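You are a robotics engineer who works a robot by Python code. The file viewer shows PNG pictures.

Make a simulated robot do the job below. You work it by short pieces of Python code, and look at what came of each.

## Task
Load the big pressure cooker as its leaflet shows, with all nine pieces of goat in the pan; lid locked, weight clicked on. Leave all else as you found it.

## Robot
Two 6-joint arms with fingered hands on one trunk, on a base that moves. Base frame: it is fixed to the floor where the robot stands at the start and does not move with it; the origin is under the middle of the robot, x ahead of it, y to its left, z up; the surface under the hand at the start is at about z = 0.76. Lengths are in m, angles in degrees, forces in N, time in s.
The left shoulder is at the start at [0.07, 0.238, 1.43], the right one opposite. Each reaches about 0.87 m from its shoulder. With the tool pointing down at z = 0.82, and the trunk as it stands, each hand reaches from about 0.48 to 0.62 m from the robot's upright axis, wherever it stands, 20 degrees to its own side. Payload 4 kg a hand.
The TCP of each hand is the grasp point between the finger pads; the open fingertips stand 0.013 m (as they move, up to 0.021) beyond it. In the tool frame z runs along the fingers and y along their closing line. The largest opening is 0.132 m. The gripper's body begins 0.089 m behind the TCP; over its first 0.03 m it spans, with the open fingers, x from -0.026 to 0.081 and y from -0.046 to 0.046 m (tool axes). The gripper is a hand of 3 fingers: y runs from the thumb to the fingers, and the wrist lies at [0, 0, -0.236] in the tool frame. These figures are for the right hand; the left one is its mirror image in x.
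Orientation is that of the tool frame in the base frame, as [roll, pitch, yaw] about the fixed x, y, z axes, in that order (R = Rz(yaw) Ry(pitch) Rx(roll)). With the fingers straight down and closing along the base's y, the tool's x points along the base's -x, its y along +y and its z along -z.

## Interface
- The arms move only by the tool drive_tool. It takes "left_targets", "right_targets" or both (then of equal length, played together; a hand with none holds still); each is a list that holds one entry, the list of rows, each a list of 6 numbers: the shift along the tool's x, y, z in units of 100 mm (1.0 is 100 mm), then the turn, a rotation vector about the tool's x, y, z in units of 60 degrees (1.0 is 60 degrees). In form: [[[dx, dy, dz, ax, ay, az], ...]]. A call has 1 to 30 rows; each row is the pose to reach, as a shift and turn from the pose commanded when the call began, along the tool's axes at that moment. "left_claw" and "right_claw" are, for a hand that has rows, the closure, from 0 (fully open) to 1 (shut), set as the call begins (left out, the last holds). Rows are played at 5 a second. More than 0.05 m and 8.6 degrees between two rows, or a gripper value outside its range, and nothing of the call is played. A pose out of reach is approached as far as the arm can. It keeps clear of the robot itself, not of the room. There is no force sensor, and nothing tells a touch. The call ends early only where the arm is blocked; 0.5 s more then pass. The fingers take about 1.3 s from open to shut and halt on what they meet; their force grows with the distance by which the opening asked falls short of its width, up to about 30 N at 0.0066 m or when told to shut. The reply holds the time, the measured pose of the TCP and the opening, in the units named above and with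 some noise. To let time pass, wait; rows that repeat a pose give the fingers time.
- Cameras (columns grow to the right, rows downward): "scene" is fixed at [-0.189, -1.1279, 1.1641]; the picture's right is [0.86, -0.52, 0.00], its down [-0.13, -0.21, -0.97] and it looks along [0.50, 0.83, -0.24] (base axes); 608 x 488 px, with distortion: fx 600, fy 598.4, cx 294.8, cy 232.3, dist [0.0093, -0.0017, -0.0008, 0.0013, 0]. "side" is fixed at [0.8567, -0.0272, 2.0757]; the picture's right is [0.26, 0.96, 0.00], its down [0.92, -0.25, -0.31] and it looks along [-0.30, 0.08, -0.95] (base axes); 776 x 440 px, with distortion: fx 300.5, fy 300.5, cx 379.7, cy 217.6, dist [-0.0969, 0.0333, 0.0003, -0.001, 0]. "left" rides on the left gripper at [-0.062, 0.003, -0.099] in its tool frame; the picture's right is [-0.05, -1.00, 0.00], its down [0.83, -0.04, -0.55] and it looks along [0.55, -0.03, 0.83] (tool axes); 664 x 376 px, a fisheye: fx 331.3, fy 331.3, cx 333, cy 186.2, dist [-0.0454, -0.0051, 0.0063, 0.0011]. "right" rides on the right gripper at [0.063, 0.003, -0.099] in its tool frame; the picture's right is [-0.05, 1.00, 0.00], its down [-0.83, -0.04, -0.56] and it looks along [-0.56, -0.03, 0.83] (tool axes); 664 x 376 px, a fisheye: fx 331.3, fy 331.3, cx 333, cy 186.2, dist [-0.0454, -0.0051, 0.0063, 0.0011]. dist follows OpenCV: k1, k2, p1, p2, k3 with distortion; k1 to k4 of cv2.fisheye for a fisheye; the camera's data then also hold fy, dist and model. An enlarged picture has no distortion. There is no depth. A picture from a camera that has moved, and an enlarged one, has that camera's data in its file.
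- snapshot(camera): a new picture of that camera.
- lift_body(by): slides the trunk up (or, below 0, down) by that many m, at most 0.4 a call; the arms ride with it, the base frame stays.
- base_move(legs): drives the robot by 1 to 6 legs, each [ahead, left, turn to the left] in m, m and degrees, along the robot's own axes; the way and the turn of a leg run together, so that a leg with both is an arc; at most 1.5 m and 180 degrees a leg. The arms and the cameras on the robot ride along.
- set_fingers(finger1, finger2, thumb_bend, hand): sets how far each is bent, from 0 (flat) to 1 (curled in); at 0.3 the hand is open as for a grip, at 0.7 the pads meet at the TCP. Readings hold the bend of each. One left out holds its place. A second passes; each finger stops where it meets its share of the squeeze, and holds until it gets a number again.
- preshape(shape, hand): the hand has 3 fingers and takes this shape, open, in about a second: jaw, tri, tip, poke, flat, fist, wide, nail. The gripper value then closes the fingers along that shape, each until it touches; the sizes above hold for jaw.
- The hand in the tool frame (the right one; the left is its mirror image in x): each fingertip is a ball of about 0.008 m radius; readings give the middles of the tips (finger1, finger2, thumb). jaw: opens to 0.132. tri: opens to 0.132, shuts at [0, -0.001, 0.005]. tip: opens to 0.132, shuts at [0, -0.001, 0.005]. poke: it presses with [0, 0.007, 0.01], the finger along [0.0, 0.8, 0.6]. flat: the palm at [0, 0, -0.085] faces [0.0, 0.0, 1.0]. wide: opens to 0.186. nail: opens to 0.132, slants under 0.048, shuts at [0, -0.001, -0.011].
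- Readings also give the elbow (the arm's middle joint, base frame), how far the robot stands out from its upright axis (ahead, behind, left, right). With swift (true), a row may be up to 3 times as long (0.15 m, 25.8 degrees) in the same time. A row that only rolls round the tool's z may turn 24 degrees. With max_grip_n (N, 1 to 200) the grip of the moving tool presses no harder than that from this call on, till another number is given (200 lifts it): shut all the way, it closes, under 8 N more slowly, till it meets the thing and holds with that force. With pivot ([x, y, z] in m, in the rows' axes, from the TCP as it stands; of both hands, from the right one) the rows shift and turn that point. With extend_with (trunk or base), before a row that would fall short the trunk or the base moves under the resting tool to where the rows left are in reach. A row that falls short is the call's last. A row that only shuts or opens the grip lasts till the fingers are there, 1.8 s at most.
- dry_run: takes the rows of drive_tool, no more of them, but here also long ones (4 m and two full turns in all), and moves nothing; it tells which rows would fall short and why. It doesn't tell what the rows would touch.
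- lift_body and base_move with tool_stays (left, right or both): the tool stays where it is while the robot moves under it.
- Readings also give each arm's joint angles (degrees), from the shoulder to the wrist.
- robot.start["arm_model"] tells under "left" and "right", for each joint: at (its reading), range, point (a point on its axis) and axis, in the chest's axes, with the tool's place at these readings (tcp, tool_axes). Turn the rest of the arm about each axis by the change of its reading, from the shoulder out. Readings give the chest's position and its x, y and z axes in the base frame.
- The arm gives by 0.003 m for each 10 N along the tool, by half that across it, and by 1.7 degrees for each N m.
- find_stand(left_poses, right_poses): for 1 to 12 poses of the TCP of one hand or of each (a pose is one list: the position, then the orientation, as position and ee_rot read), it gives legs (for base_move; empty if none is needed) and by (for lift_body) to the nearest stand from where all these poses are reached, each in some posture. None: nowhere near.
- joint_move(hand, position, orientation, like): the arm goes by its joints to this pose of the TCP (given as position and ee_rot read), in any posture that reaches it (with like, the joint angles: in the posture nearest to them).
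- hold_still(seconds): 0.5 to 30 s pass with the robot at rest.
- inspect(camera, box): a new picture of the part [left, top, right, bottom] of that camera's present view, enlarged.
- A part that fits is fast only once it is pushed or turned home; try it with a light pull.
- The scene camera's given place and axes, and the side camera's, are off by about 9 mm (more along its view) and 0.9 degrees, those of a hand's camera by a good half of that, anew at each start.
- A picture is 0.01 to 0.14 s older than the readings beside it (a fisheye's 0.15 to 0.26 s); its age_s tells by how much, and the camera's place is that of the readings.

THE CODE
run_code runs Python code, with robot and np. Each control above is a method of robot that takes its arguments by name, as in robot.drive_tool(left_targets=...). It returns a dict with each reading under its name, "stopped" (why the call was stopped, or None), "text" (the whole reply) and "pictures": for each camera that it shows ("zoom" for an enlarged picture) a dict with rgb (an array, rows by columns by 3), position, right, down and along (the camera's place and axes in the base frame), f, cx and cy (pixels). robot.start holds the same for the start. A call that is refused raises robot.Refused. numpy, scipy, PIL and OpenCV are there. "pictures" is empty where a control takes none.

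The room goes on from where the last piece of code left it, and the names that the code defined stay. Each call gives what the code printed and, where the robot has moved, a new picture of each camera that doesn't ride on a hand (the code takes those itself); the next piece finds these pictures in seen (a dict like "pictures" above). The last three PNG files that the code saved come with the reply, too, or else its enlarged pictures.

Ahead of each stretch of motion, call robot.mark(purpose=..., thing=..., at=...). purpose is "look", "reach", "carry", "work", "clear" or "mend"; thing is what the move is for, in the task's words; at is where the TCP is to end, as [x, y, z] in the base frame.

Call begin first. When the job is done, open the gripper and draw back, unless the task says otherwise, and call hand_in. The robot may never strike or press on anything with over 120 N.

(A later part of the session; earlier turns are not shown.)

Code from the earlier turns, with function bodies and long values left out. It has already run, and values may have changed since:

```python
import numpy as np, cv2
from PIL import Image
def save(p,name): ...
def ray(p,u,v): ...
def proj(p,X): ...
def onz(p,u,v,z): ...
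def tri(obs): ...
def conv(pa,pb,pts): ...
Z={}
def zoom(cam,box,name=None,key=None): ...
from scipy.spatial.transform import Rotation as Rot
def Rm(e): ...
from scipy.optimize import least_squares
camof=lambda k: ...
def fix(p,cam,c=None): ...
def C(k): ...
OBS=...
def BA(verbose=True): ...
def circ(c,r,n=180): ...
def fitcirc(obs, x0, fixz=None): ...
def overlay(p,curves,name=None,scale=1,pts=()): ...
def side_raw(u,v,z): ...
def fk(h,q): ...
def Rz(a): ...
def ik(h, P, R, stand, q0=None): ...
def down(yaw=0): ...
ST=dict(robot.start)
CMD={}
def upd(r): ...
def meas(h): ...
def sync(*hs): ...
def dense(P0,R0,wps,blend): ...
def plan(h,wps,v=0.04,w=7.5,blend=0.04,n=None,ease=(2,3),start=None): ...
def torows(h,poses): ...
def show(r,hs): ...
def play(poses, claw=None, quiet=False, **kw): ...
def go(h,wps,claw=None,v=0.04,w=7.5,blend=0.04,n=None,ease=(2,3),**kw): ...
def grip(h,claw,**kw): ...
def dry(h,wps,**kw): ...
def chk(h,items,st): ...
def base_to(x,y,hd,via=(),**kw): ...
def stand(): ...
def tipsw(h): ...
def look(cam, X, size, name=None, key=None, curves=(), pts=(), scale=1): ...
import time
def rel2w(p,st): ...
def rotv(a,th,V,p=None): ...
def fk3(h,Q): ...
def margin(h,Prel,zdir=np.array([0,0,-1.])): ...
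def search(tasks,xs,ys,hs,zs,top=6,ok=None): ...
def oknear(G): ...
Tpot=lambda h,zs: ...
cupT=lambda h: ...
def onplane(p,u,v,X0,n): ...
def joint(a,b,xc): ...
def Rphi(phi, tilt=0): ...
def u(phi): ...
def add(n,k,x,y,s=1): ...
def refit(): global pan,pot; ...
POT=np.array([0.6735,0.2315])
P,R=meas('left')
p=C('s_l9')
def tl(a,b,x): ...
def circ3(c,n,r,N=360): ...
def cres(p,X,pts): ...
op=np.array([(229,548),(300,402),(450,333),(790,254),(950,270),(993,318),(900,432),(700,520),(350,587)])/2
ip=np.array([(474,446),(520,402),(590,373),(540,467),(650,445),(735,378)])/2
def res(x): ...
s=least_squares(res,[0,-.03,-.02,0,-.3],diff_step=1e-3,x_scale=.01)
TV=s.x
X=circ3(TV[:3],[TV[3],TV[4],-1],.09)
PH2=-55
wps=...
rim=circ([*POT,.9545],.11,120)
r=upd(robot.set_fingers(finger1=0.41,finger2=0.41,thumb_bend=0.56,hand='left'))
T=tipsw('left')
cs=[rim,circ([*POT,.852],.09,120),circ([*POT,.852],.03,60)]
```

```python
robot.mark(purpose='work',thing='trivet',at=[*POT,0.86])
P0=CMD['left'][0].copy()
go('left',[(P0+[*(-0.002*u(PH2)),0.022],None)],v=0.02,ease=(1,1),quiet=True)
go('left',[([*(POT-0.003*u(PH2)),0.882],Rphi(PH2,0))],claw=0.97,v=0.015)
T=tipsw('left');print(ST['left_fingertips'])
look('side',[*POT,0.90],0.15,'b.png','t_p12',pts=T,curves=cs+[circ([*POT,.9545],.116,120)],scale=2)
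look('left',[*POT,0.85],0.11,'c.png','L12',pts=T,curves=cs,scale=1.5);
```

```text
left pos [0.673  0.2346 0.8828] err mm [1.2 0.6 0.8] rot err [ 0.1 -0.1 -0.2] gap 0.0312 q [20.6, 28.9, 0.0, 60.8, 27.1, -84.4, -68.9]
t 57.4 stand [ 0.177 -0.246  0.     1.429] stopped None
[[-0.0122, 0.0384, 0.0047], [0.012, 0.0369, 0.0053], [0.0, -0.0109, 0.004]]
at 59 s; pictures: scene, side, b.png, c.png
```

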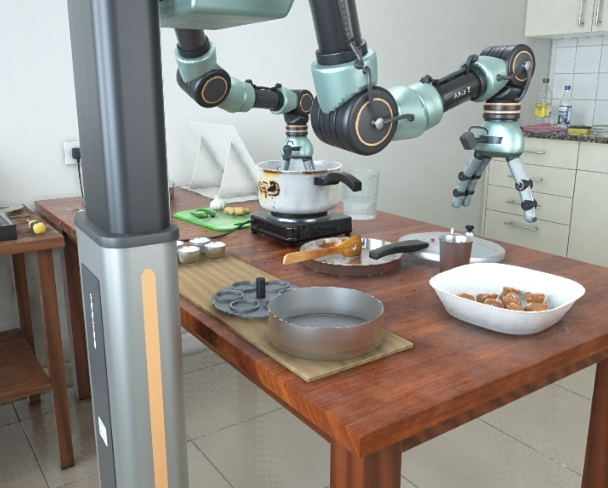

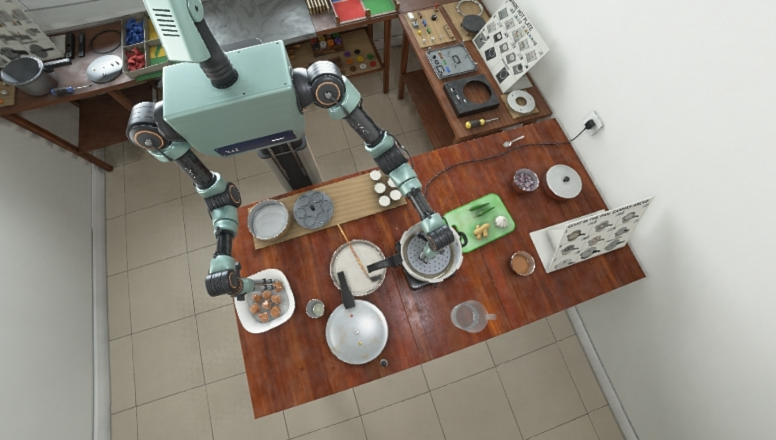

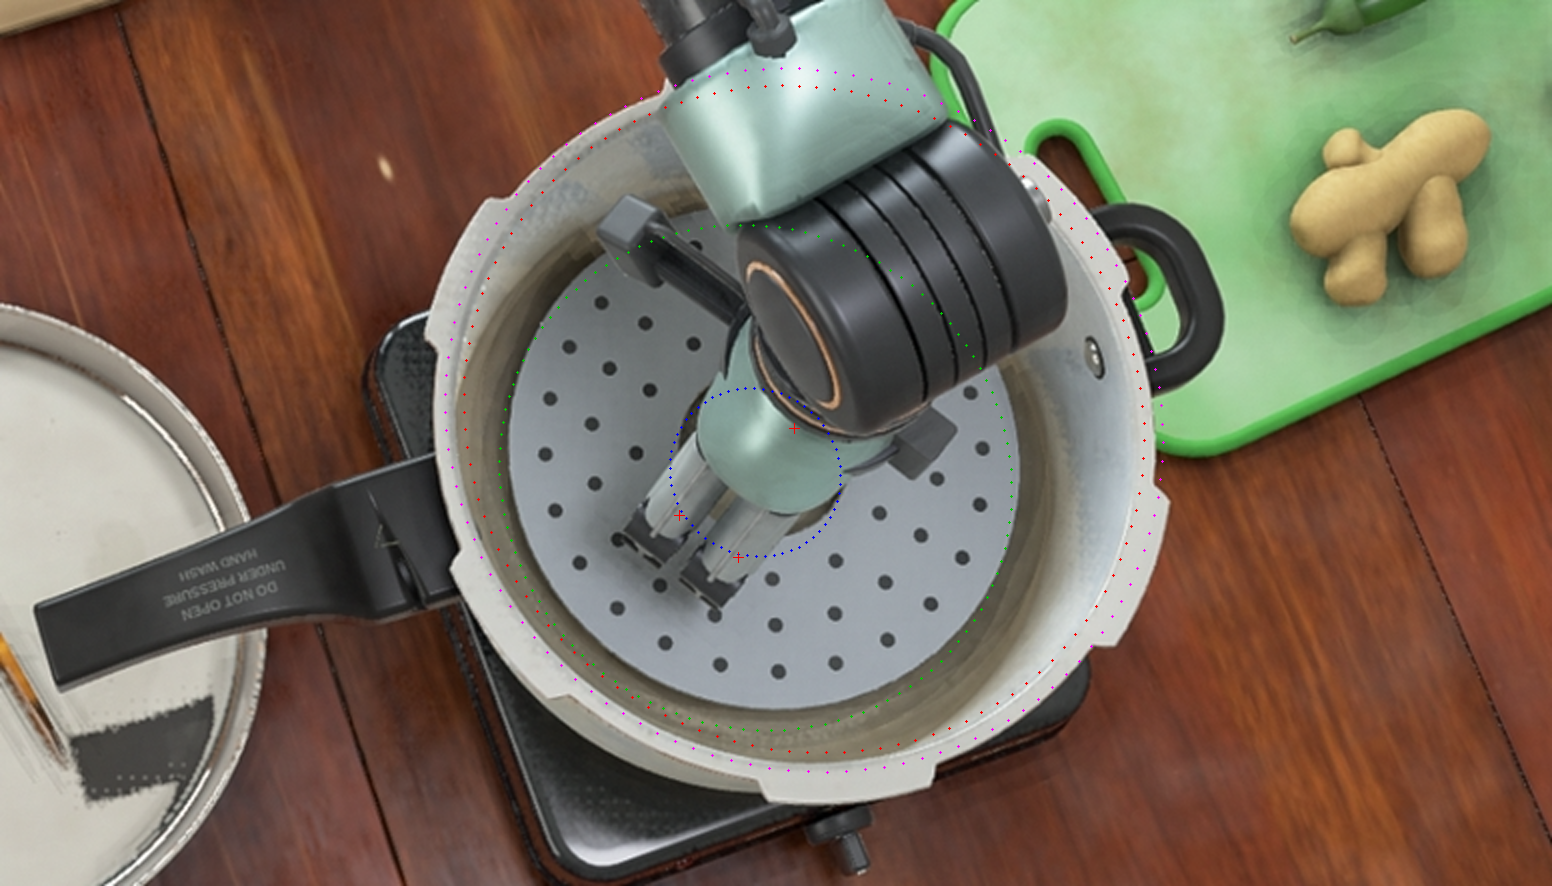

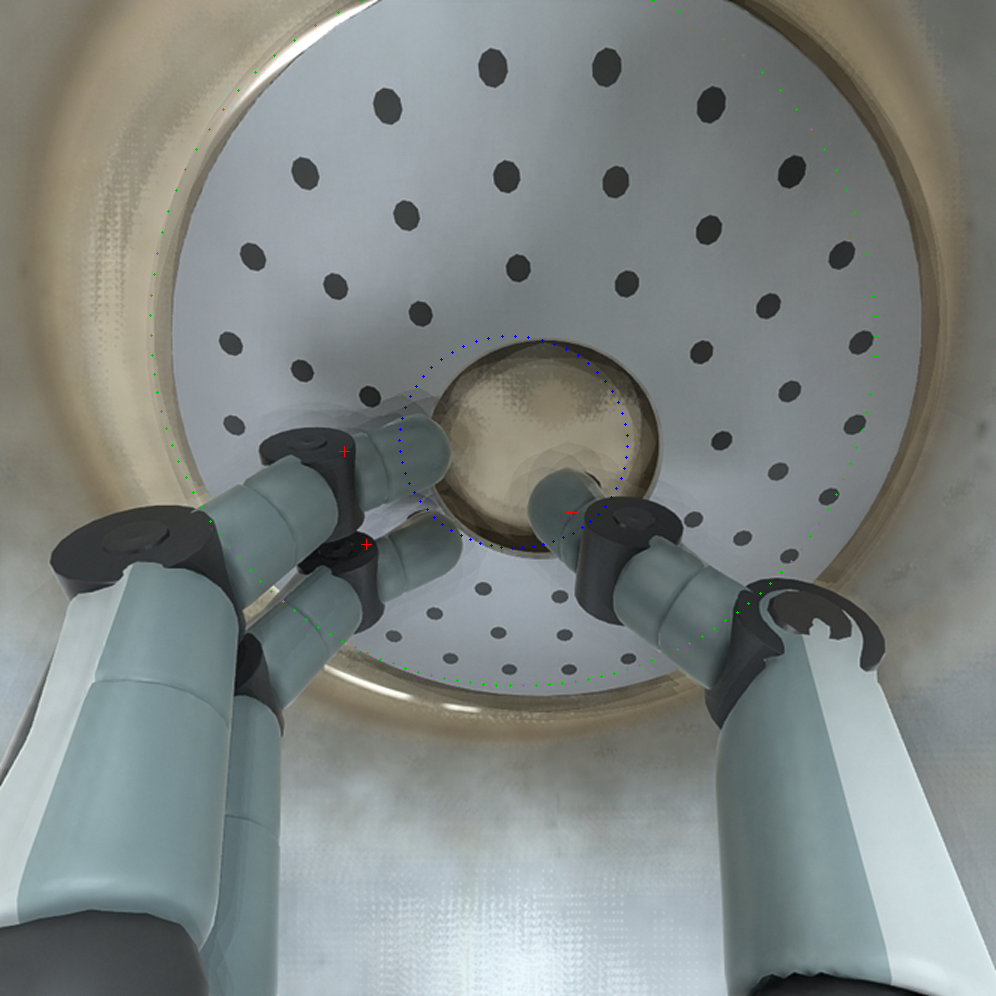

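```python
def fitfix(obs,x0,rads):
    # obs: (picture, pts, radius, dz); fits x,y,z
    def res(x): return np.concatenate([cres(p,circ([x[0],x[1],x[2]+dz],r,1440),np.array(pts,float)) for p,pts,r,dz in obs])
    s=least_squares(res,x0,diff_step=1e-4,x_scale=.01);return s.x,s.fun.round(1)
tv,e=fitfix([(C('L12'),np.array([(173,330),(250,105),(921,310),(850,115),(530,694),(400,666),(700,667)])/1.5,.09,0),(C('L12'),np.array([(540,339),(660,440),(470,365),(625,372)])/1.5,.03,0),
 (C('t_p12'),np.array([(510,440),(780,708),(1019,470),(600,648),(950,630)])/2,.09,0)],[0.668,0.238,0.853],None);print(tv,e)
pt,e=fitcirc([(C('t_p12'),[(a/2,b/2) for a,b in [(433,410),(570,133),(1155,440),(1030,713),(660,751),(1140,335)]])],[0.675,0.23,0.9545,0.116],fixz=0.9545);print(pt,e)
r=upd(robot.snapshot(camera='left'));print(r.keys())
```

```text
[0.6688 0.2373 0.8564] [-1.2  0.5  1.1 -2.6 -0.4 -1.4  4.8  0.3  0.9 -1.  -0.8  0.8 -1.  -3.   3.2 -5.3]
[0.6751 0.2279 0.9545 0.1174] 0.7772821161426706
dict_keys(['stopped', 'text', 'taken', 'pictures'])
at 59 s; pictures: none, as the robot has not moved
```

```python
POT=np.array([0.6751,0.2279]);d=(POT-tv[:2]);d/=np.linalg.norm(d)
sync('left')
go('left',[([*(tv[:2]-0.001*d),0.875],None,0.003),([*(tv[:2]-0.001*d),0.8595],None)],claw=1-0.010/0.132,v=0.008,ease=(1,2))
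print(ST['left_fingertips'])
go('left',[([*(POT+0.003*d),0.8595],None)],v=0.005,ease=(1,2))
print(ST['left_fingertips'])
cs=[circ([*POT,.9545],.11,120),circ([*POT,.856],.09,120),circ([*POT,.856],.03,60)]
look('left',[*POT,0.85],0.11,'c.png','L13',pts=tipsw('left'),curves=cs,scale=1.5);
```

```text
left pos [0.6679 0.2368 0.8608] err mm [-0.3 -1.3  1.3] rot err [-0.  0. -0.] gap 0.0088 q [20.8, 28.1, 0.0, 56.4, 26.5, -80.5, -70.5]
t 60.3 stand [ 0.177 -0.246  0.006  1.429] stopped None
[[-0.0123, 0.0131, 0.0054], [0.0127, 0.0127, 0.0057], [0.0002, -0.0132, 0.0035]]
left pos [0.6763 0.2247 0.8603] err mm [-0.5 -0.7  0.8] rot err [-0.  0. -0.] gap 0.0092 q [22.1, 26.4, 0.0, 55.8, 24.8, -80.8, -69.9]
t 61.7 stand [ 0.177 -0.246  0.006  1.429] stopped None
[[-0.0123, 0.0131, 0.0054], [0.0127, 0.0127, 0.0057], [0.0002, -0.0132, 0.0035]]
at 62 s; pictures: scene, side, c.png
```

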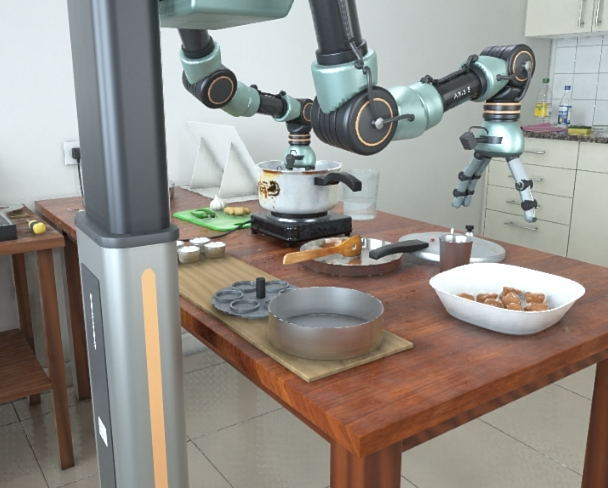

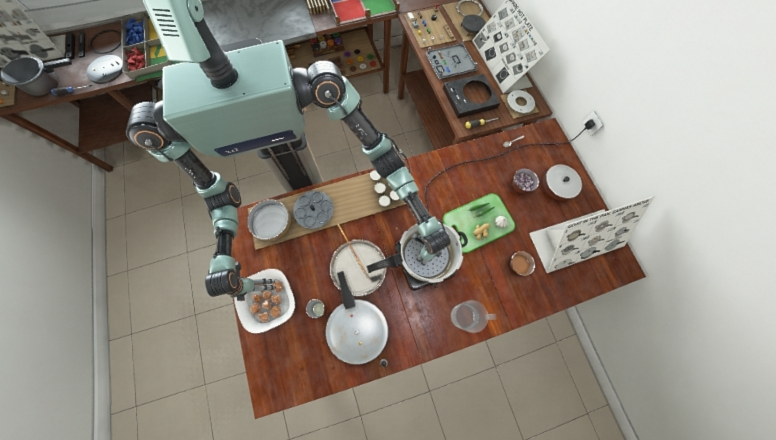

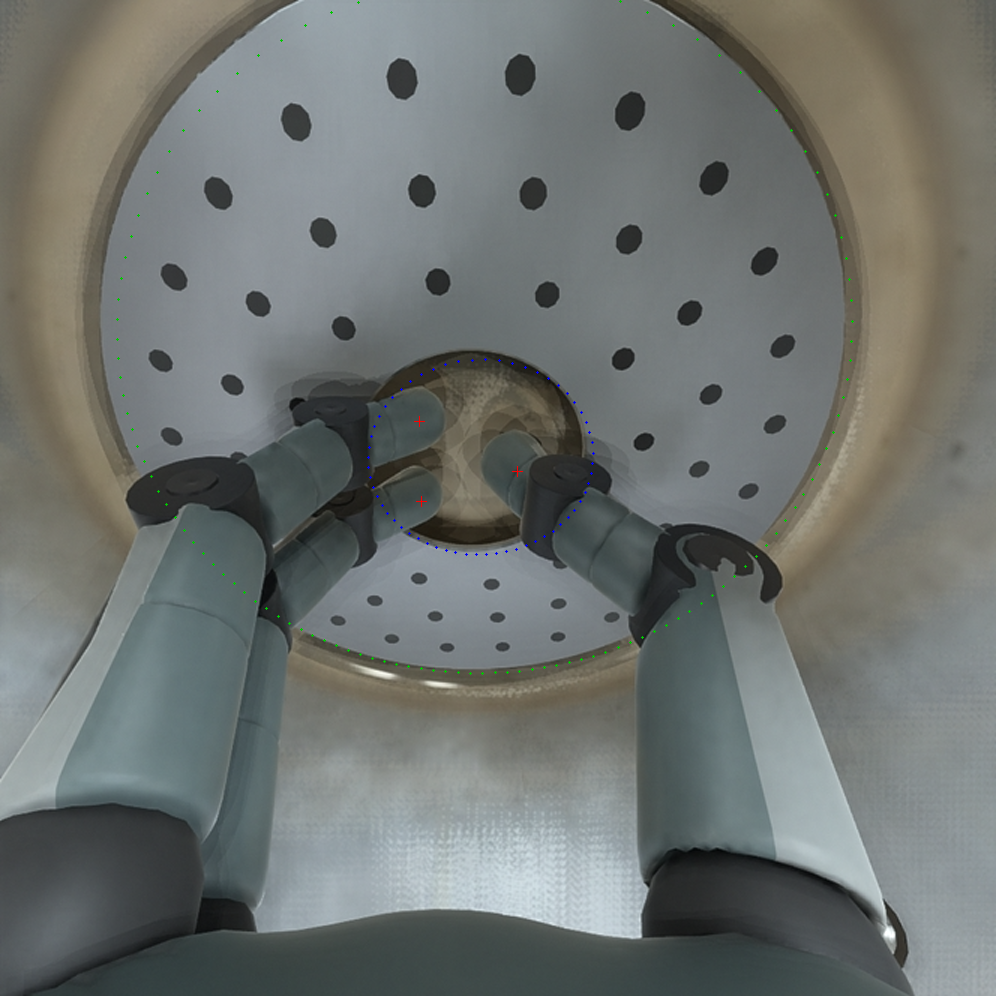

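```python
robot.mark(purpose='clear',thing='trivet',at=[0.53,0.10,1.02])
dry('left',[([*POT,1.02],Rphi(-40)),([0.55,0.11,1.02],Rphi(10))])
go('left',[([*(POT-0.0*d),0.875],None,0.005),([*POT,1.02],Rphi(-45)),([0.55,0.11,1.02],Rphi(10))],blend=0.035)
robot.mark(purpose='reach',thing='goat pieces',at=[0.63,-0.41,0.78])
r=base_to(0.18,-0.172,0)
look('side',[*POT,0.90],0.15,'a.png','t_p14',curves=cs+[circ([*POT,.9545],.1165,120)],scale=2)
look('right',[0.675,-0.465,0.78],0.12,'b.png','R3_goat')
look('side',[0.675,-0.465,0.78],0.12,'c.png','t_g3');
```

```text
every row is in reach
left fingertips at the last pose, as now bent (base frame): [[0.564, 0.099, 1.016], [0.56, 0.122, 1.016], [0.535, 0.106, 1.017]]
left pos [0.5496 0.1074 1.02  ] err mm [-0.4 -2.6  0. ] rot err [ 0.  -0.1  0.2] gap 0.0095 q [-5.1, 38.9, 0.0, 120.6, 41.2, -108.4, 29.8]
t 64.8 stand [ 0.177 -0.246  0.006  1.43 ] stopped None
[[0.003207379983963081, 0.0737996796310016, -0.005729577932209639]]
left pos [0.5519 0.1819 1.0194] err mm [0. 0. 0.] rot err [0. 0. 0.] gap 0.0095 q [-5.1, 38.9, 0.0, 120.6, 41.3, -108.4, 29.7]
right pos [ 0.6542 -0.3753  0.9593] err mm [0. 0. 0.] rot err [0. 0. 0.] gap 0.1319 q [12.0, -6.3, 0.0, 96.6, -6.5, -108.6, -90.8]
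t 66.5 stand [ 0.179 -0.171  0.006  1.43 ] stopped None
at 66 s; pictures: scene, side, a.png, b.png, c.png
```

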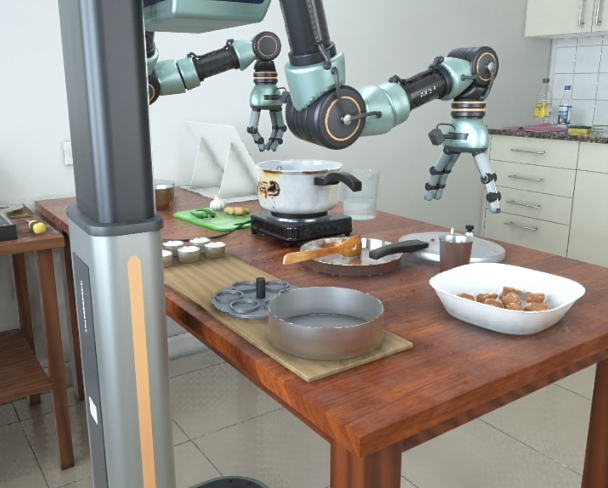

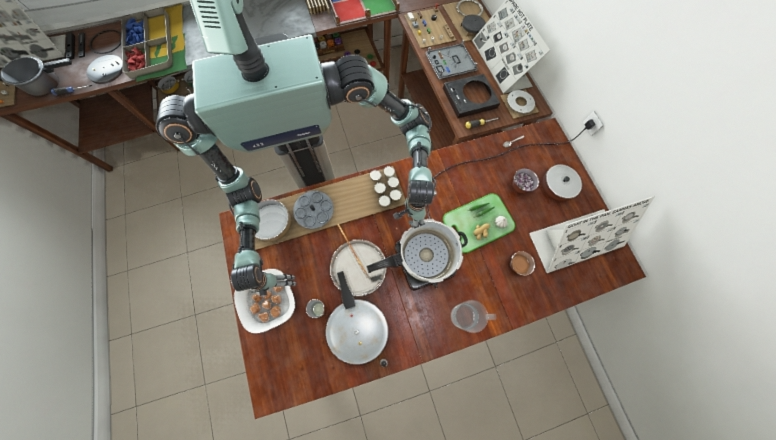

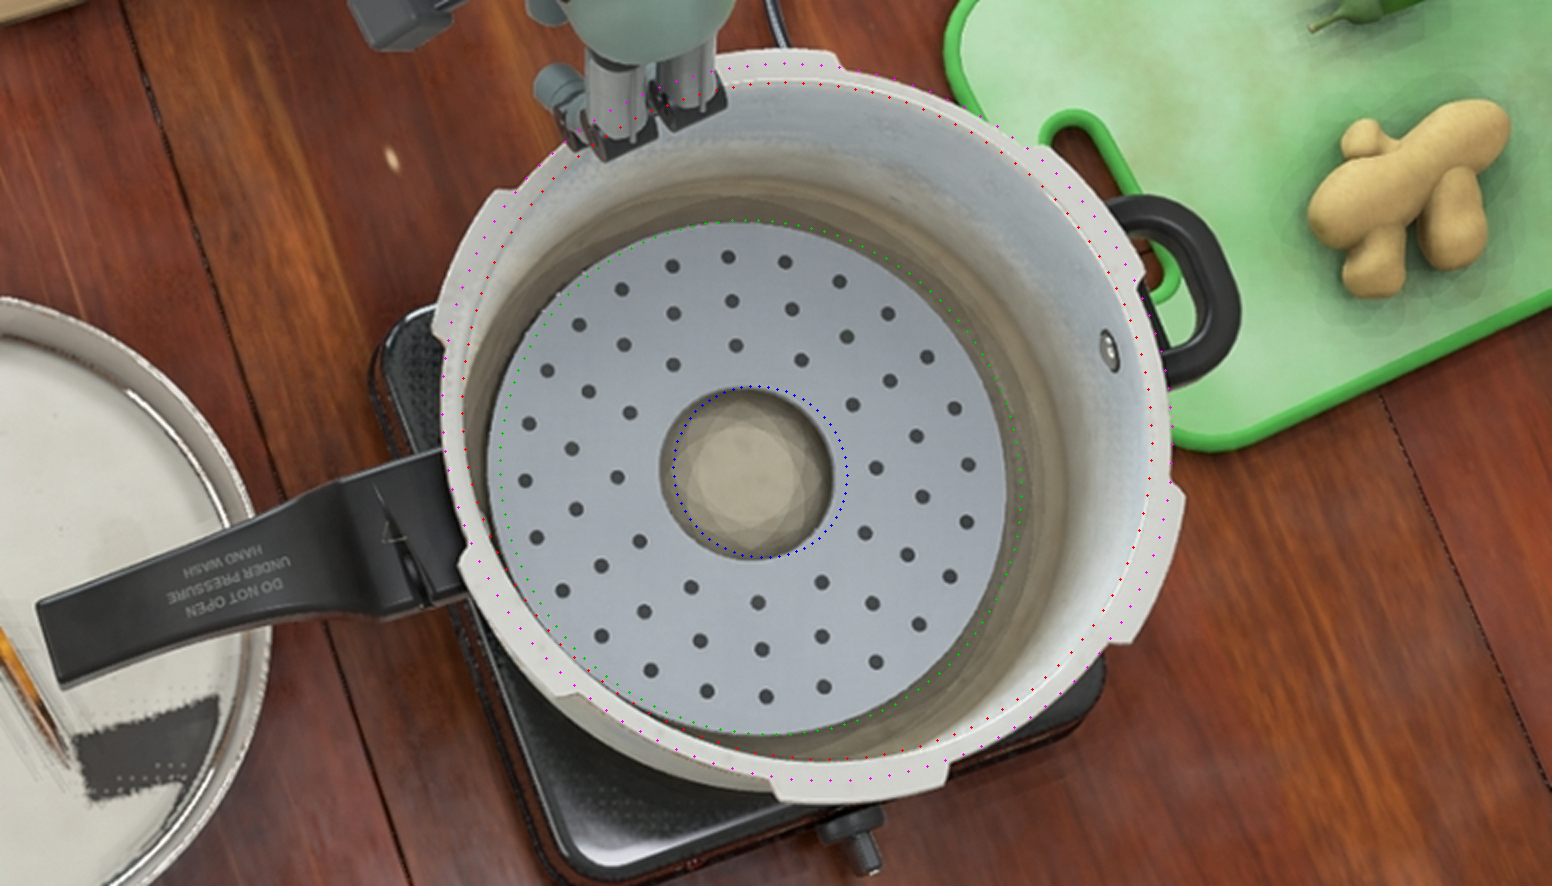

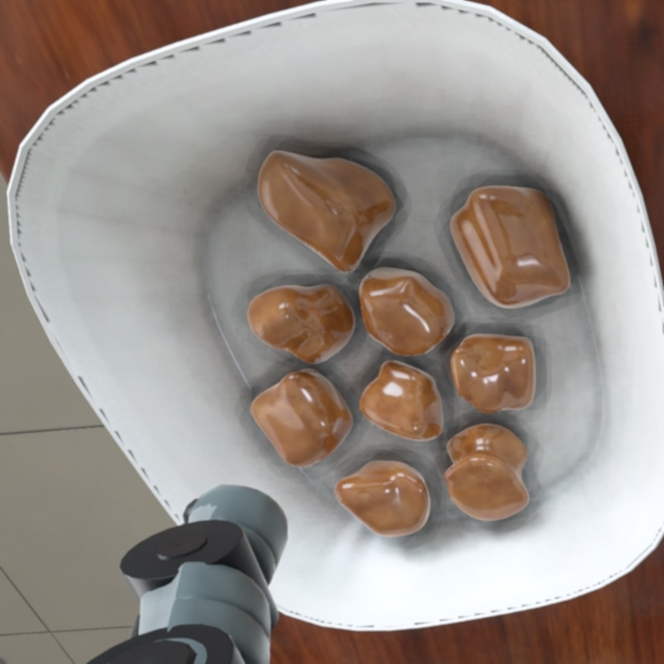

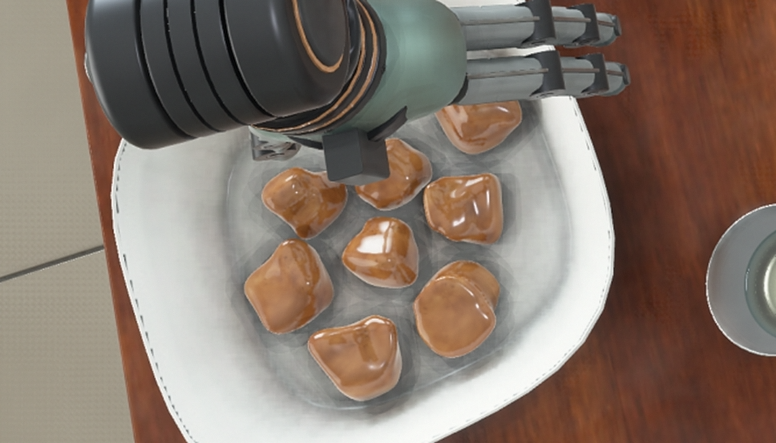

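```python
from scipy import ndimage as ndi
def seg(p,c=(0.675,-0.465),r=0.088,z=0.78,minA=150e-6):
    im=p['rgb'].astype(float);R_,G_,B_=im[...,0],im[...,1],im[...,2]
    m=((R_-B_)>0.22*R_+4)&(R_>60)
    poly=proj(p,circ([c[0],c[1],z],r,60)).astype(np.int32);reg=np.zeros(m.shape,np.uint8);cv2.fillPoly(reg,[poly],1)
    m=m&(reg>0)
    sc=p['f']/((np.array([c[0],c[1],z])-p['position'])@p['along'])
    m=cv2.morphologyEx(m.astype(np.uint8),cv2.MORPH_CLOSE,np.ones((3,3)));m=ndi.binary_fill_holes(m)
    m=cv2.morphologyEx(m.astype(np.uint8),cv2.MORPH_OPEN,cv2.getStructuringElement(cv2.MORPH_ELLIPSE,(5,5)))
    dt=ndi.distance_transform_edt(m);lab,n=ndi.label(dt>0.0062*sc)
    if n==0: return []
    _,(iy,ix)=ndi.distance_transform_edt(lab==0,return_indices=True);L=lab[iy,ix]*m
    out=[]
    for i in range(1,n+1):
        mm=(L==i).astype(np.uint8)
        cs_,_=cv2.findContours(mm,cv2.RETR_EXTERNAL,cv2.CHAIN_APPROX_NONE);cn=max(cs_,key=cv2.contourArea)
        hull=cv2.convexHull(cn)[:,0].astype(float);M=cv2.moments(hull.astype(np.float32))
        if M['m00']/sc**2<minA: continue
        out.append(dict(uv=np.array([M['m10'],M['m01']])/M['m00'],hull=hull,p=p))
    return out
views={k:seg(C(k)) for k in ['t_goat','R1_goat','R2_goat','R3_goat']}
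print({k:len(v) for k,v in views.items()})
ref=[onz(C('t_goat'),*s['uv'],0.78) for s in views['t_goat']]
for i,X in enumerate(ref):
    OBS['g%d'%i]=[]
    for k,v in views.items():
        s=min(v,key=lambda s:np.linalg.norm(onz(C(k),*s['uv'],0.78)-X))
        if np.linalg.norm(onz(C(k),*s['uv'],0.78)-X)<0.015: OBS['g%d'%i].append((k,*s['uv']))
    print(i,X,*tri([(C(k),a,b) for k,a,b in OBS['g%d'%i]]))
ims=[]
for k in ['R1_goat','R2_goat']:
    im=Z[k]['rgb'].copy()
    for s in views[k]: cv2.polylines(im,[s['hull'].astype(np.int32)],True,(0,255,0))
    ims.append(im)
Image.fromarray(np.hstack(ims)).save('a.png')
im=Z['t_goat']['rgb'].copy()
for i,s in enumerate(views['t_goat']): cv2.polylines(im,[s['hull'].astype(np.int32)],True,(0,255,0));cv2.putText(im,str(i),tuple(s['uv'].astype(int)),0,.6,(0,0,255),2)
Image.fromarray(im).save('b.png')
```

```text
{'t_goat': 9, 'R1_goat': 9, 'R2_goat': 9, 'R3_goat': 9}
0 [ 0.6266 -0.4149  0.78  ] [ 0.6268 -0.4133  0.7836] [0.0006948620046573161, 0.0013675176972610674, 0.00037517072246977164, 0.0009744900039525712]
1 [ 0.6086 -0.4833  0.78  ] [ 0.6089 -0.4816  0.7847] [0.0005456481082708151, 0.0010972555059137077, 0.00047281635469181816, 0.0013914176110147512]
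2 [ 0.6481 -0.4639  0.78  ] [ 0.6493 -0.4603  0.7888] [0.0005901265719532388, 0.0014160841241525157, 0.0002512960059378562, 0.0009293203572106383]
3 [ 0.6502 -0.5078  0.78  ] [ 0.6508 -0.505   0.7853] [0.0007922117994912763, 0.0012066180114711762, 0.0005561860687416534, 0.0009978683585458797]
4 [ 0.6765 -0.4285  0.78  ] [ 0.6765 -0.4266  0.7854] [0.000689693485017884, 0.000926325174414009, 0.0009589430680195558, 0.0016017284572194875]
5 [ 0.6873 -0.4731  0.78  ] [ 0.6878 -0.4703  0.7865] [0.0005731417934171214, 0.0011235996228116673, 0.0005313163782008821, 0.0010869670413105527]
6 [ 0.6914 -0.5221  0.78  ] [ 0.6926 -0.5182  0.788 ] [0.0007072467091861649, 0.0013056556369761317, 0.00019041877724643885, 0.0004473101481597143]
7 [ 0.7253 -0.4402  0.78  ] [ 0.7252 -0.4376  0.7849] [0.001149742743780334, 0.0013073743210637863, 0.0008577297367252433, 0.001133544438939816]
8 [ 0.7342 -0.4923  0.78  ] [ 0.7343 -0.4882  0.789 ] [0.0011132521114370904, 0.0007537227112739933, 0.0017945100565501285, 0.0017106086967561627]
at 66 s; pictures: a.png, b.png
```

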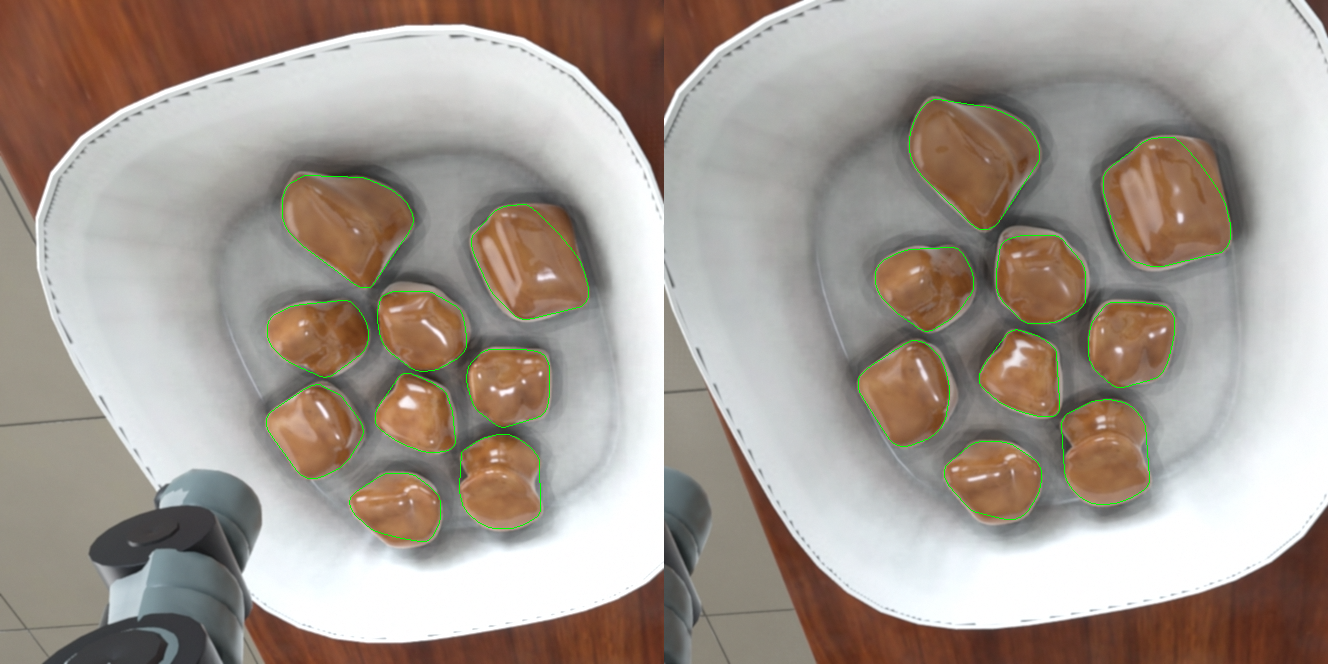

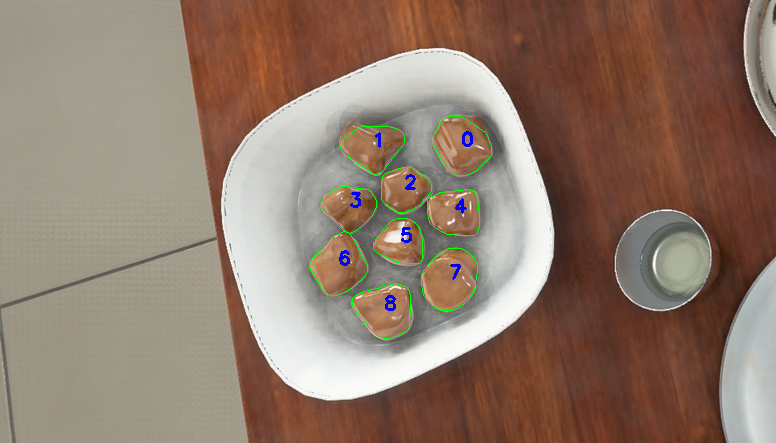

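```python
rimS=[(221,205),(229,163),(250,130),(290,102),(340,78),(390,57),(430,49),(460,53),(485,67),(520,125),(545,190),(553,240),(535,295),(500,325),(450,355),(390,384),(335,400),(305,395),(280,378),(245,310),(228,260)]
rimR=[(37,240),(55,160),(150,95),(300,45),(450,25),(560,55),(630,125),(330,640),(500,630),(620,600),(100,415)]
def poly(k,pts,z): return np.array([onz(C(k),a,b,z)[:2] for a,b in pts])
def sdist(pl,X):
    pl=np.asarray(pl,np.float32)*1000
    return np.array([-cv2.pointPolygonTest(pl,(float(x*1000),float(y*1000)),True)/1000 for x,y in np.atleast_2d(X)[:,:2]])
for z in [0.81,0.82,0.825,0.83,0.835,0.84]: print(z,np.sqrt((sdist(poly('t_goat',rimS,z),poly('R1_goat',rimR,z))**2).mean()))
BRZ=0.827
BRIM=poly('t_goat',rimS,BRZ)
BFL=poly('t_goat',[(298,205),(305,172),(325,150),(380,122),(440,105),(470,108),(490,128),(512,195),(518,250),(505,283),(480,305),(430,330),(385,345),(355,338),(335,318),(310,265)],0.767)
print(BRIM.min(0),BRIM.max(0),BFL.min(0),BFL.max(0))
def finger_pts(g):
    # spheres (x,y,z,r) in the tool frame for opening g
    yt=g/2+0.008;f=(0.074-yt)/0.066
    yd=np.interp(yt,[.011,.025,.043,.05,.06,.074],[.024,.037,.0535,.057,.063,.069]);zd=np.interp(yt,[.011,.043,.074],[-.012,-.015,-.019])
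    ym=np.interp(yt,[.011,.025,.043,.06,.074],[.041,.05,.0555,.058,.06]);zm=np.interp(yt,[.011,.043,.074],[-.042,-.048,-.05])
    ch=np.array([[yt,.005,.008],[yd,zd,.0088],[ym,zm,.0095],[.032,-.087,.011]]);out=[]
    for i in range(3):
        for s in (0,.33,.66):
            y,z,r=ch[i]*(1-s)+ch[i+1]*s
            out+=[[.012,y,z,r],[-.012,y,z,r],[0,-y-.001,z,r+(.0015 if i else 0)]]
    return np.array(out)
def pieces_from(k='t_goat',z=0.786):
    out=[]
    for s in seg(C(k),r=0.1 if False else 0.092):
        out.append(dict(c=onz(s['p'],*s['uv'],z)[:2],h=np.array([onz(s['p'],a,b,z)[:2] for a,b in s['hull']])))
    return out
def bowl_clear(S):
    a=-sdist(BFL,S);b=-sdist(BRIM,S);t=np.clip((S[:,2]-0.767)/(BRZ-0.767),0,1);t=t**0.75
    d=(a*(1-t)+b*t)*0.88
    return np.where(S[:,2]>BRZ,np.hypot(np.maximum(b,0),S[:,2]-BRZ),d)-S[:,3]
def eval_grasp(pc,others,phi,z=0.787,extra=0.010):
    e=u(phi);t=np.array([-e[1],e[0]]);a=(pc['h']-pc['c'])@e;b=(pc['h']-pc['c'])@t
    # widths where the tips meet it
    def edge(off,sg):
        m=np.abs(b-off)<0.012
        return sg*np.max(sg*a[m]) if m.any() else 0
    hi=a.max();lo=a.min();w=hi-lo;mid=(hi+lo)/2
    c=pc['c']+e*mid+t*(b.max()+b.min())/2
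    g=w+extra;R=Rphi(phi);F=finger_pts(g);S=np.c_[F[:,:3]@R.T+[*c,z],F[:,3]]
    cl=bowl_clear(S).min();cn=1
    for o in others:
        d=sdist(o['h'],S);dz=np.maximum(S[:,2]-0.795,0)
        cn=min(cn,(np.hypot(np.maximum(d+0.008,0),dz)-0.008-S[:,3]+np.minimum(d+.008,0)*(dz==0)).min())
    return dict(phi=phi,c=c,w=w,g=g,cl=cl,cn=cn,long=b.max()-b.min())
PCS=pieces_from()
rem=list(range(9));t0=time.time()
while rem:
    best=None
    for i in rem:
        for phi in range(0,360,15):
            r=eval_grasp(PCS[i],[PCS[j] for j in rem if j!=i],phi)
            sc=min(r['cl'],r['cn'],0.004)-0.15*r['w']
            if best is None or sc>best[0]: best=(sc,i,r)
    print(best[1],{k:np.round(v,4) for k,v in best[2].items()});rem.remove(best[1])
print(time.time()-t0)
```

```text
0.81 0.008060260150110635
0.82 0.0035226542091501725
0.825 0.0024626970507553134
0.83 0.003569944327339209
0.835 0.005680898811822994
0.84 0.008056394343308848
[ 0.5529 -0.5842] [ 0.7916 -0.3444] [ 0.5879 -0.552 ] [ 0.7591 -0.386 ]
0 {'phi': np.int64(210), 'c': array([ 0.6251, -0.4122]), 'w': np.float64(0.0502), 'g': np.float64(0.0602), 'cl': np.float64(-0.0011), 'cn': np.float64(0.0089), 'long': np.float64(0.0426)}
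1 {'phi': np.int64(90), 'c': array([ 0.6101, -0.4813]), 'w': np.float64(0.0508), 'g': np.float64(0.0608), 'cl': np.float64(0.0117), 'cn': np.float64(0.0085), 'long': np.float64(0.0428)}
2 {'phi': np.int64(135), 'c': array([ 0.6487, -0.4628]), 'w': np.float64(0.0329), 'g': np.float64(0.0429), 'cl': np.float64(0.03), 'cn': np.float64(-0.0051), 'long': np.float64(0.0406)}
3 {'phi': np.int64(105), 'c': array([ 0.651 , -0.5049]), 'w': np.float64(0.039), 'g': np.float64(0.049), 'cl': np.float64(0.0108), 'cn': np.float64(0.0073), 'long': np.float64(0.0373)}
4 {'phi': np.int64(60), 'c': array([ 0.6759, -0.4268]), 'w': np.float64(0.0472), 'g': np.float64(0.0572), 'cl': np.float64(0.007), 'cn': np.float64(0.0071), 'long': np.float64(0.0364)}
6 {'phi': np.int64(165), 'c': array([ 0.6909, -0.5196]), 'w': np.float64(0.0476), 'g': np.float64(0.0576), 'cl': np.float64(0.0072), 'cn': np.float64(0.0077), 'long': np.float64(0.0457)}
5 {'phi': np.int64(270), 'c': array([ 0.6885, -0.4731]), 'w': np.float64(0.0378), 'g': np.float64(0.0478), 'cl': np.float64(0.0334), 'cn': np.float64(0.006), 'long': np.float64(0.0382)}
8 {'phi': np.int64(240), 'c': array([ 0.7333, -0.4919]), 'w': np.float64(0.0504), 'g': np.float64(0.0604), 'cl': np.float64(0.0045), 'cn': np.float64(0.0015), 'long': np.float64(0.04)}
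7 {'phi': np.int64(255), 'c': array([ 0.7256, -0.4391]), 'w': np.float64(0.0431), 'g': np.float64(0.0531), 'cl': np.float64(0.0057), 'cn': np.int64(1), 'long': np.float64(0.0459)}
1.8412814140319824
at 66 s; pictures: none, as the robot has not moved
```

```python
BRZ=0.825;BRIM=poly('t_goat',rimS,BRZ)
PCS=[]
for i in range(9):
    X,_=tri([(C(k),a,b) for k,a,b in OBS['g%d'%i]]);H=None
    for k in ['t_goat','R2_goat']:
        s=min(views[k],key=lambda s:np.linalg.norm(onz(C(k),*s['uv'],X[2])-X))
        h=np.array([onz(C(k),a,b,X[2])[:2] for a,b in s['hull']]);h=(h-X[:2])*1.04+X[:2]
        h=cv2.convexHull((h*1000).astype(np.float32))
        H=h if H is None else cv2.intersectConvexConvex(H,h)[1]
    H=H.reshape(-1,2).astype(float)/1000;M=cv2.moments((H*1000).astype(np.float32))
    PCS.append(dict(c=np.array([M['m10'],M['m01']])/M['m00']/1000,h=H,z=X[2]))
    del OBS['g%d'%i]
def cradle(pc,phi):
    # how squarely the three tips meet the outline (deg of worst contact normal mismatch)
    r=eval_grasp(pc,[],phi);e=u(phi);t=np.array([-e[1],e[0]]);out=[]
    for off,sg in [(.012,1),(-.012,1),(0,-1)]:
        ys=np.arange(0.04,0,-0.0005);Pn=r['c']+np.outer(ys*sg,e)+t*off;d=sdist(pc['h'],Pn);k=np.argmax(d<0.008)
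        g=np.array([sdist(pc['h'],Pn[k]+dd)[0]-sdist(pc['h'],Pn[k]-dd)[0] for dd in np.eye(2)*0.002]);g/=np.linalg.norm(g)
        out.append((ys[k],np.degrees(np.arctan2(g@t,g@e*sg))))
    return abs(out[2][1]),abs(out[0][0]-out[1][0]),out
def best_pick(rem,prev=90,top=1):
    c=[]
    for i in rem:
        for phi in range(-15,166,10):
            r=eval_grasp(PCS[i],[PCS[j] for j in rem if j!=i],phi)
            a,b,_=cradle(PCS[i],phi)
            r['a']=a;r['b']=b
            sc=min(r['cl'],r['cn'],0.003)-0.1*r['w']-0.00008*max(a-10,0)-0.25*max(b-0.003,0)-0.00001*abs(phi-prev)
            c.append((sc,i,r))
    c.sort(key=lambda x:-x[0]);return c[:top]
rem=list(range(9));prev=90;ORDER=[]
while rem:
    sc,i,r=best_pick(rem,prev)[0];prev=r['phi']
    print(i,' '.join(f"{k}={np.round(v,4)}" for k,v in r.items()));rem.remove(i);ORDER.append((i,r))
```

```text
1 phi=115 c=[ 0.6088 -0.4796] w=0.0434 g=0.0534 cl=-0.0014 cn=0.0026 long=0.0429 a=17.5977 b=0.0065
0 phi=35 c=[ 0.6285 -0.4138] w=0.0475 g=0.0575 cl=-0.0015 cn=-0.0024 long=0.0396 a=2.4605 b=0.006
2 phi=125 c=[ 0.6495 -0.4608] w=0.0339 g=0.0439 cl=0.0335 cn=-0.0006 long=0.0372 a=4.5261 b=0.0015
3 phi=115 c=[ 0.651  -0.5041] w=0.0369 g=0.0469 cl=0.0152 cn=0.0059 long=0.0316 a=9.0243 b=0.004
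4 phi=55 c=[ 0.6765 -0.4254] w=0.0372 g=0.0472 cl=0.0103 cn=0.0066 long=0.0383 a=2.3313 b=0.002
6 phi=155 c=[ 0.692  -0.5195] w=0.0477 g=0.0577 cl=0.0029 cn=0.0093 long=0.0395 a=4.7978 b=0.002
5 phi=115 c=[ 0.6898 -0.4699] w=0.0354 g=0.0454 cl=0.0368 cn=0.0051 long=0.041 a=17.9569 b=0.0045
7 phi=145 c=[ 0.7256 -0.4386] w=0.0487 g=0.0587 cl=0.0009 cn=0.0043 long=0.0448 a=15.7978 b=0.0005
8 phi=115 c=[ 0.7358 -0.486 ] w=0.0407 g=0.0507 cl=0.0041 cn=1 long=0.0433 a=6.5694 b=0.0035
at 66 s; pictures: none, as the robot has not moved
```

```python
PAN=np.array([0.3316,-0.3936]);PANZ=0.8254
def pdist(H,X):
    A=H;B=np.roll(H,-1,0);E_=B-A;L2=(E_**2).sum(1)+1e-14
    D=X[:,None,:2]-A[None];t=np.clip((D*E_).sum(2)/L2,0,1);d=np.linalg.norm(D-t[...,None]*E_,axis=2).min(1)
    cr=E_[None,:,0]*D[...,1]-E_[None,:,1]*D[...,0];ins=(cr>=0).all(1)|(cr<=0).all(1)
    return np.where(ins,-d,d)
def simp(H): return cv2.approxPolyDP((H*1000).astype(np.float32),0.7,True).reshape(-1,2).astype(float)/1000
def tiltR(c,R,ymax=-0.388):
    a=np.degrees(np.arcsin(max(0,c[1]-ymax)/0.236));return Rot.from_euler('x',a,degrees=True).as_matrix()@R
def place_opt(pc,gr,spot,placed,phis=range(-15,166,15),offs=((0,0),)):
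    h0=simp(pc['h'])-gr['c'];c0=pc['c']-gr['c'];F=finger_pts(gr['w']+0.008);F=F[F[:,2]>-0.06];best=None
    zs=np.arange(0.7915,0.824,0.002)
    for phi in phis:
        Q=Rz(phi-gr['phi'])[:2,:2]
        for o in offs:
            c=PAN+spot+o-Q@c0;H=h0@Q.T+c
            ov=max(0,np.linalg.norm(H-PAN,axis=1).max()-0.086)
            for Hp in placed: ov=max(ov,0.002-pdist(Hp,H).min(),0.002-pdist(H,Hp).min())
            R=tiltR(c,Rphi(phi));S=F[:,:3]@R.T+[*c,0];rr=np.linalg.norm(S[:,:2]-PAN,axis=1)
            Zs=S[None,:,2]+zs[:,None]
            cl=(np.where(Zs>PANZ,np.hypot(0.09-rr,Zs-PANZ),0.09-rr)-F[:,3]).min(1)
            cl=np.minimum(cl,(Zs-0.771-F[:,3]).min(1))
            for Hp in placed:
                d=pdist(Hp,S)+0.01;dz=np.maximum(Zs-0.799,0)
                cl=np.minimum(cl,(np.hypot(np.maximum(d,0),dz)-0.01-F[:,3]).min(1))
            ok=np.where(cl>-0.0005)[0];z=zs[ok[0]] if len(ok) else 0.84
            cost=(z-0.7915)+5*ov+0.00004*abs(phi-gr['phi'])+0.2*np.linalg.norm(o)
            if best is None or cost<best['cost']: best=dict(cost=cost,c=c,z=z,phi=phi,R=R,H=H,ov=ov)
    return best
SP=np.array([[0,0],[0,.045],[0,-.045],[.061,0],[-.061,0],[.044,.043],[.044,-.043],[-.044,.043],[-.044,-.043]])
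rng=np.random.default_rng(0);t0=time.time()
def run(perm,**k):
    placed=[];tot=0;out=[]
    for (i,gr),s in zip(ORDER,perm):
        b=place_opt(PCS[i],gr,SP[s],placed,**k);placed.append(b['H']);tot+=b['cost'];out.append(b)
    return tot,out
perm=[8,5,0,2,1,6,3,7,4];bt,_=run(perm,phis=range(0,166,30))
while time.time()-t0<20:
    p2=list(perm);a,b=rng.choice(9,2,replace=False);p2[a],p2[b]=p2[b],p2[a]
    t,_=run(p2,phis=range(0,166,30))
    if t<bt: bt,perm=t,p2
OFFS=[(a,b) for a in(-.004,0,.004) for b in(-.004,0,.004)]
bt,PL=run(perm,offs=OFFS);print(perm,bt)
for (i,gr),b in zip(ORDER,PL): print(i,gr['phi'],b['phi'],(b['c']-PAN).round(3),'drop %.3f ov %.4f'%(b['z']-.7915,b['ov']))
im=np.full((500,500,3),255,np.uint8);cv2.circle(im,(250,250),225,(0,0,0))
for k,b in enumerate(PL):
    q=((b['H']-PAN)[:,::-1]*2500+250).astype(np.int32);cv2.polylines(im,[q],True,(160,80,0),2);cv2.putText(im,str(k),tuple(map(int,q.mean(0))),0,.7,(0,0,255),2)
Image.fromarray(im).save('a.png')
```

```text
[2, 0, 6, 1, 7, 8, 5, 3, 4] 0.16406691137375679
1 115 165 [-0.002 -0.045] drop 0.000 ov 0.0000
0 35 30 [ 0.001 -0.   ] drop 0.000 ov 0.0000
2 125 60 [ 0.039 -0.039] drop 0.006 ov 0.0000
3 115 150 [-0.001  0.045] drop 0.000 ov 0.0000
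4 55 45 [-0.048  0.039] drop 0.024 ov 0.0000
6 155 120 [-0.045 -0.039] drop 0.028 ov 0.0000
5 115 135 [0.049 0.039] drop 0.022 ov 0.0000
7 145 90 [ 0.06  -0.005] drop 0.030 ov 0.0000
8 115 75 [-0.064  0.001] drop 0.032 ov 0.0007
at 66 s; pictures: a.png
```

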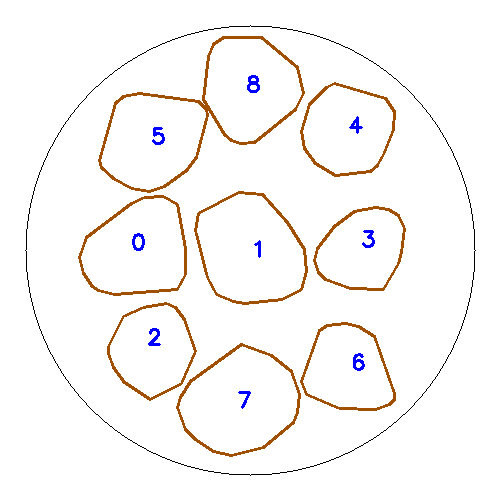

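```python
def reachR(c,R,z):
    # lean the wrist towards the shoulder if the arm would be stretched
    st=stand();sh=rel2w([0.0666,-0.2377,st[3]],st)
    for a in range(0,16):
        d=np.array([c[0],c[1],0])-[sh[0],sh[1],0];d/=np.linalg.norm(d)
        R2=Rot.from_rotvec(np.cross(d,[0,0,1])*np.radians(a)).as_matrix()@R
        if np.linalg.norm(np.array([*c,z])-0.236*R2[:,2]-sh)<0.618: return R2
    return R2
ZC=0.875;ZG=0.787
def pick(gr,first=False,z=ZG):
    c=gr['c'];R=reachR(c,Rphi(gr['phi']),z)
    robot.mark(purpose='reach',thing='goat piece',at=[*map(float,c),z])
    P0,R0=CMD['right'];w=[] if first else [([P0[0],P0[1],ZC],None,0.03)]
    w+=[([*c,ZC],R,0.035),([*c,z],None)]
    go('right',w,claw=1-gr['g']/0.132,ease=(2,4),quiet=True)
    P,_=meas('right');print('at piece err',((P-CMD['right'][0])*1000).round(1),'gap',ST['right_finger_gap'])
def close():
    grip('right',1.0,max_grip_n=8,quiet=True);print('closed gap',ST['right_finger_gap'],ST['right_bend'])
def carry(b):
    robot.mark(purpose='carry',thing='goat piece',at=[*map(float,b['c']),float(b['z'])])
    P0,R0=CMD['right']
    go('right',[([P0[0],P0[1],ZC],None,0.035),([*b['c'],ZC],b['R'],0.03),([*b['c'],b['z']],None)],ease=(2,4),quiet=True)
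    P,_=meas('right');print('in pan err',((P-CMD['right'][0])*1000).round(1),'gap',ST['right_finger_gap'])
def release(gr):
    robot.mark(purpose='clear',thing='goat piece',at=[*map(float,CMD['right'][0][:2]),ZC])
    grip('right',1-(max(ST['right_finger_gap'],0.03)+0.012)/0.132,quiet=True);print('open gap',ST['right_finger_gap'])
sync()
i,gr=ORDER[0]
pick(gr,first=True)
look('right',[*gr['c'],0.785],0.07,'a.png',None,pts=tipsw('right'),curves=[np.c_[PCS[i]['h'],np.full(len(PCS[i]['h']),.785)]])
close()
look('right',[*gr['c'],0.785],0.07,'b.png',None,pts=tipsw('right'));
```

```text
at piece err [-0.6 -1.2  0.3] gap 0.0522
closed gap 0.0173 [0.63, 0.62, 0.64]
at 70 s; pictures: scene, side, a.png, b.png
```

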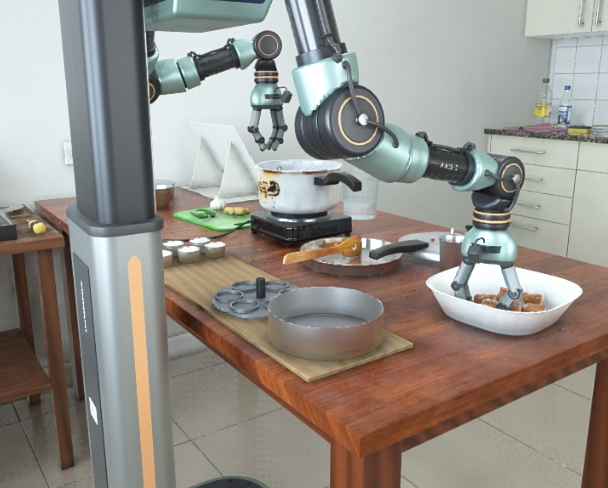

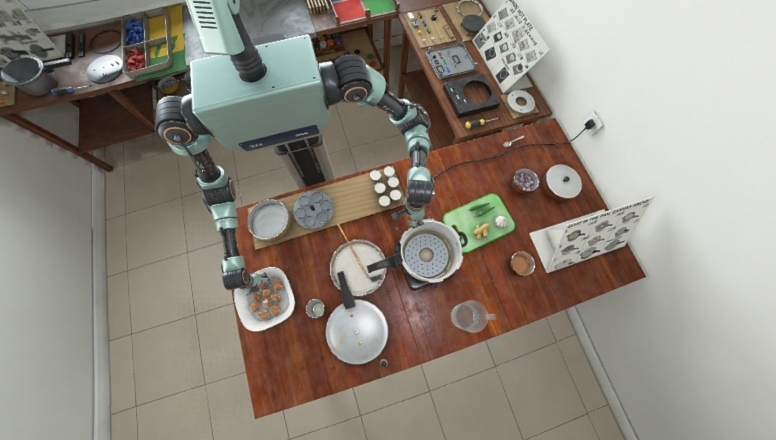

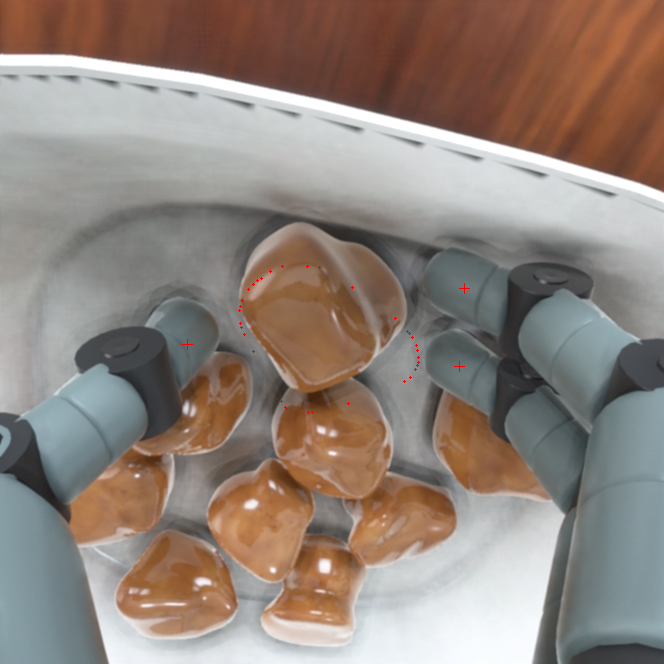

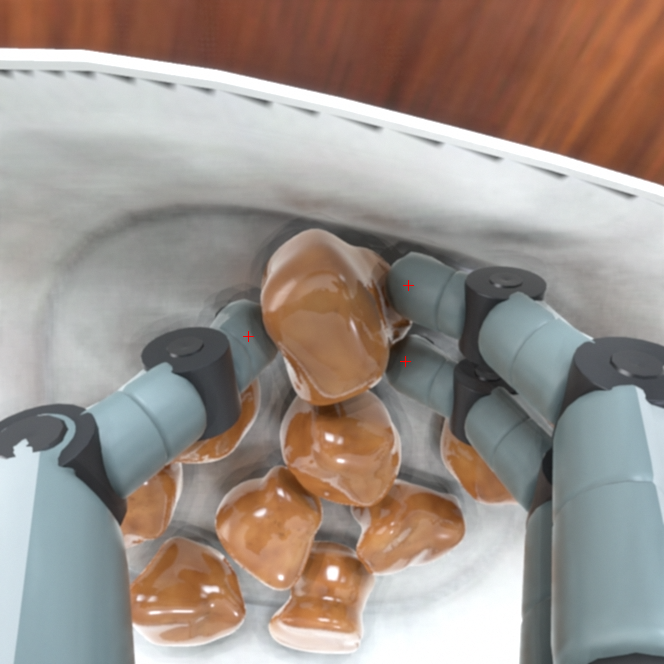

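```python
carry(PL[0])
look('right',CMD['right'][0],0.08,'a.png',None,pts=tipsw('right'))
release(gr)
look('right',CMD['right'][0],0.08,'b.png',None,pts=tipsw('right'))
p=look('side',[0.675,-0.465,0.78],0.125,'c.png','t_g4',curves=[np.c_[BRIM,np.full(len(BRIM),BRZ)]]);
```

```text
in pan err [-2.1 -0.5  0.6] gap 0.0154
open gap 0.0424
at 75 s; pictures: scene, side, a.png, b.png, c.png
```

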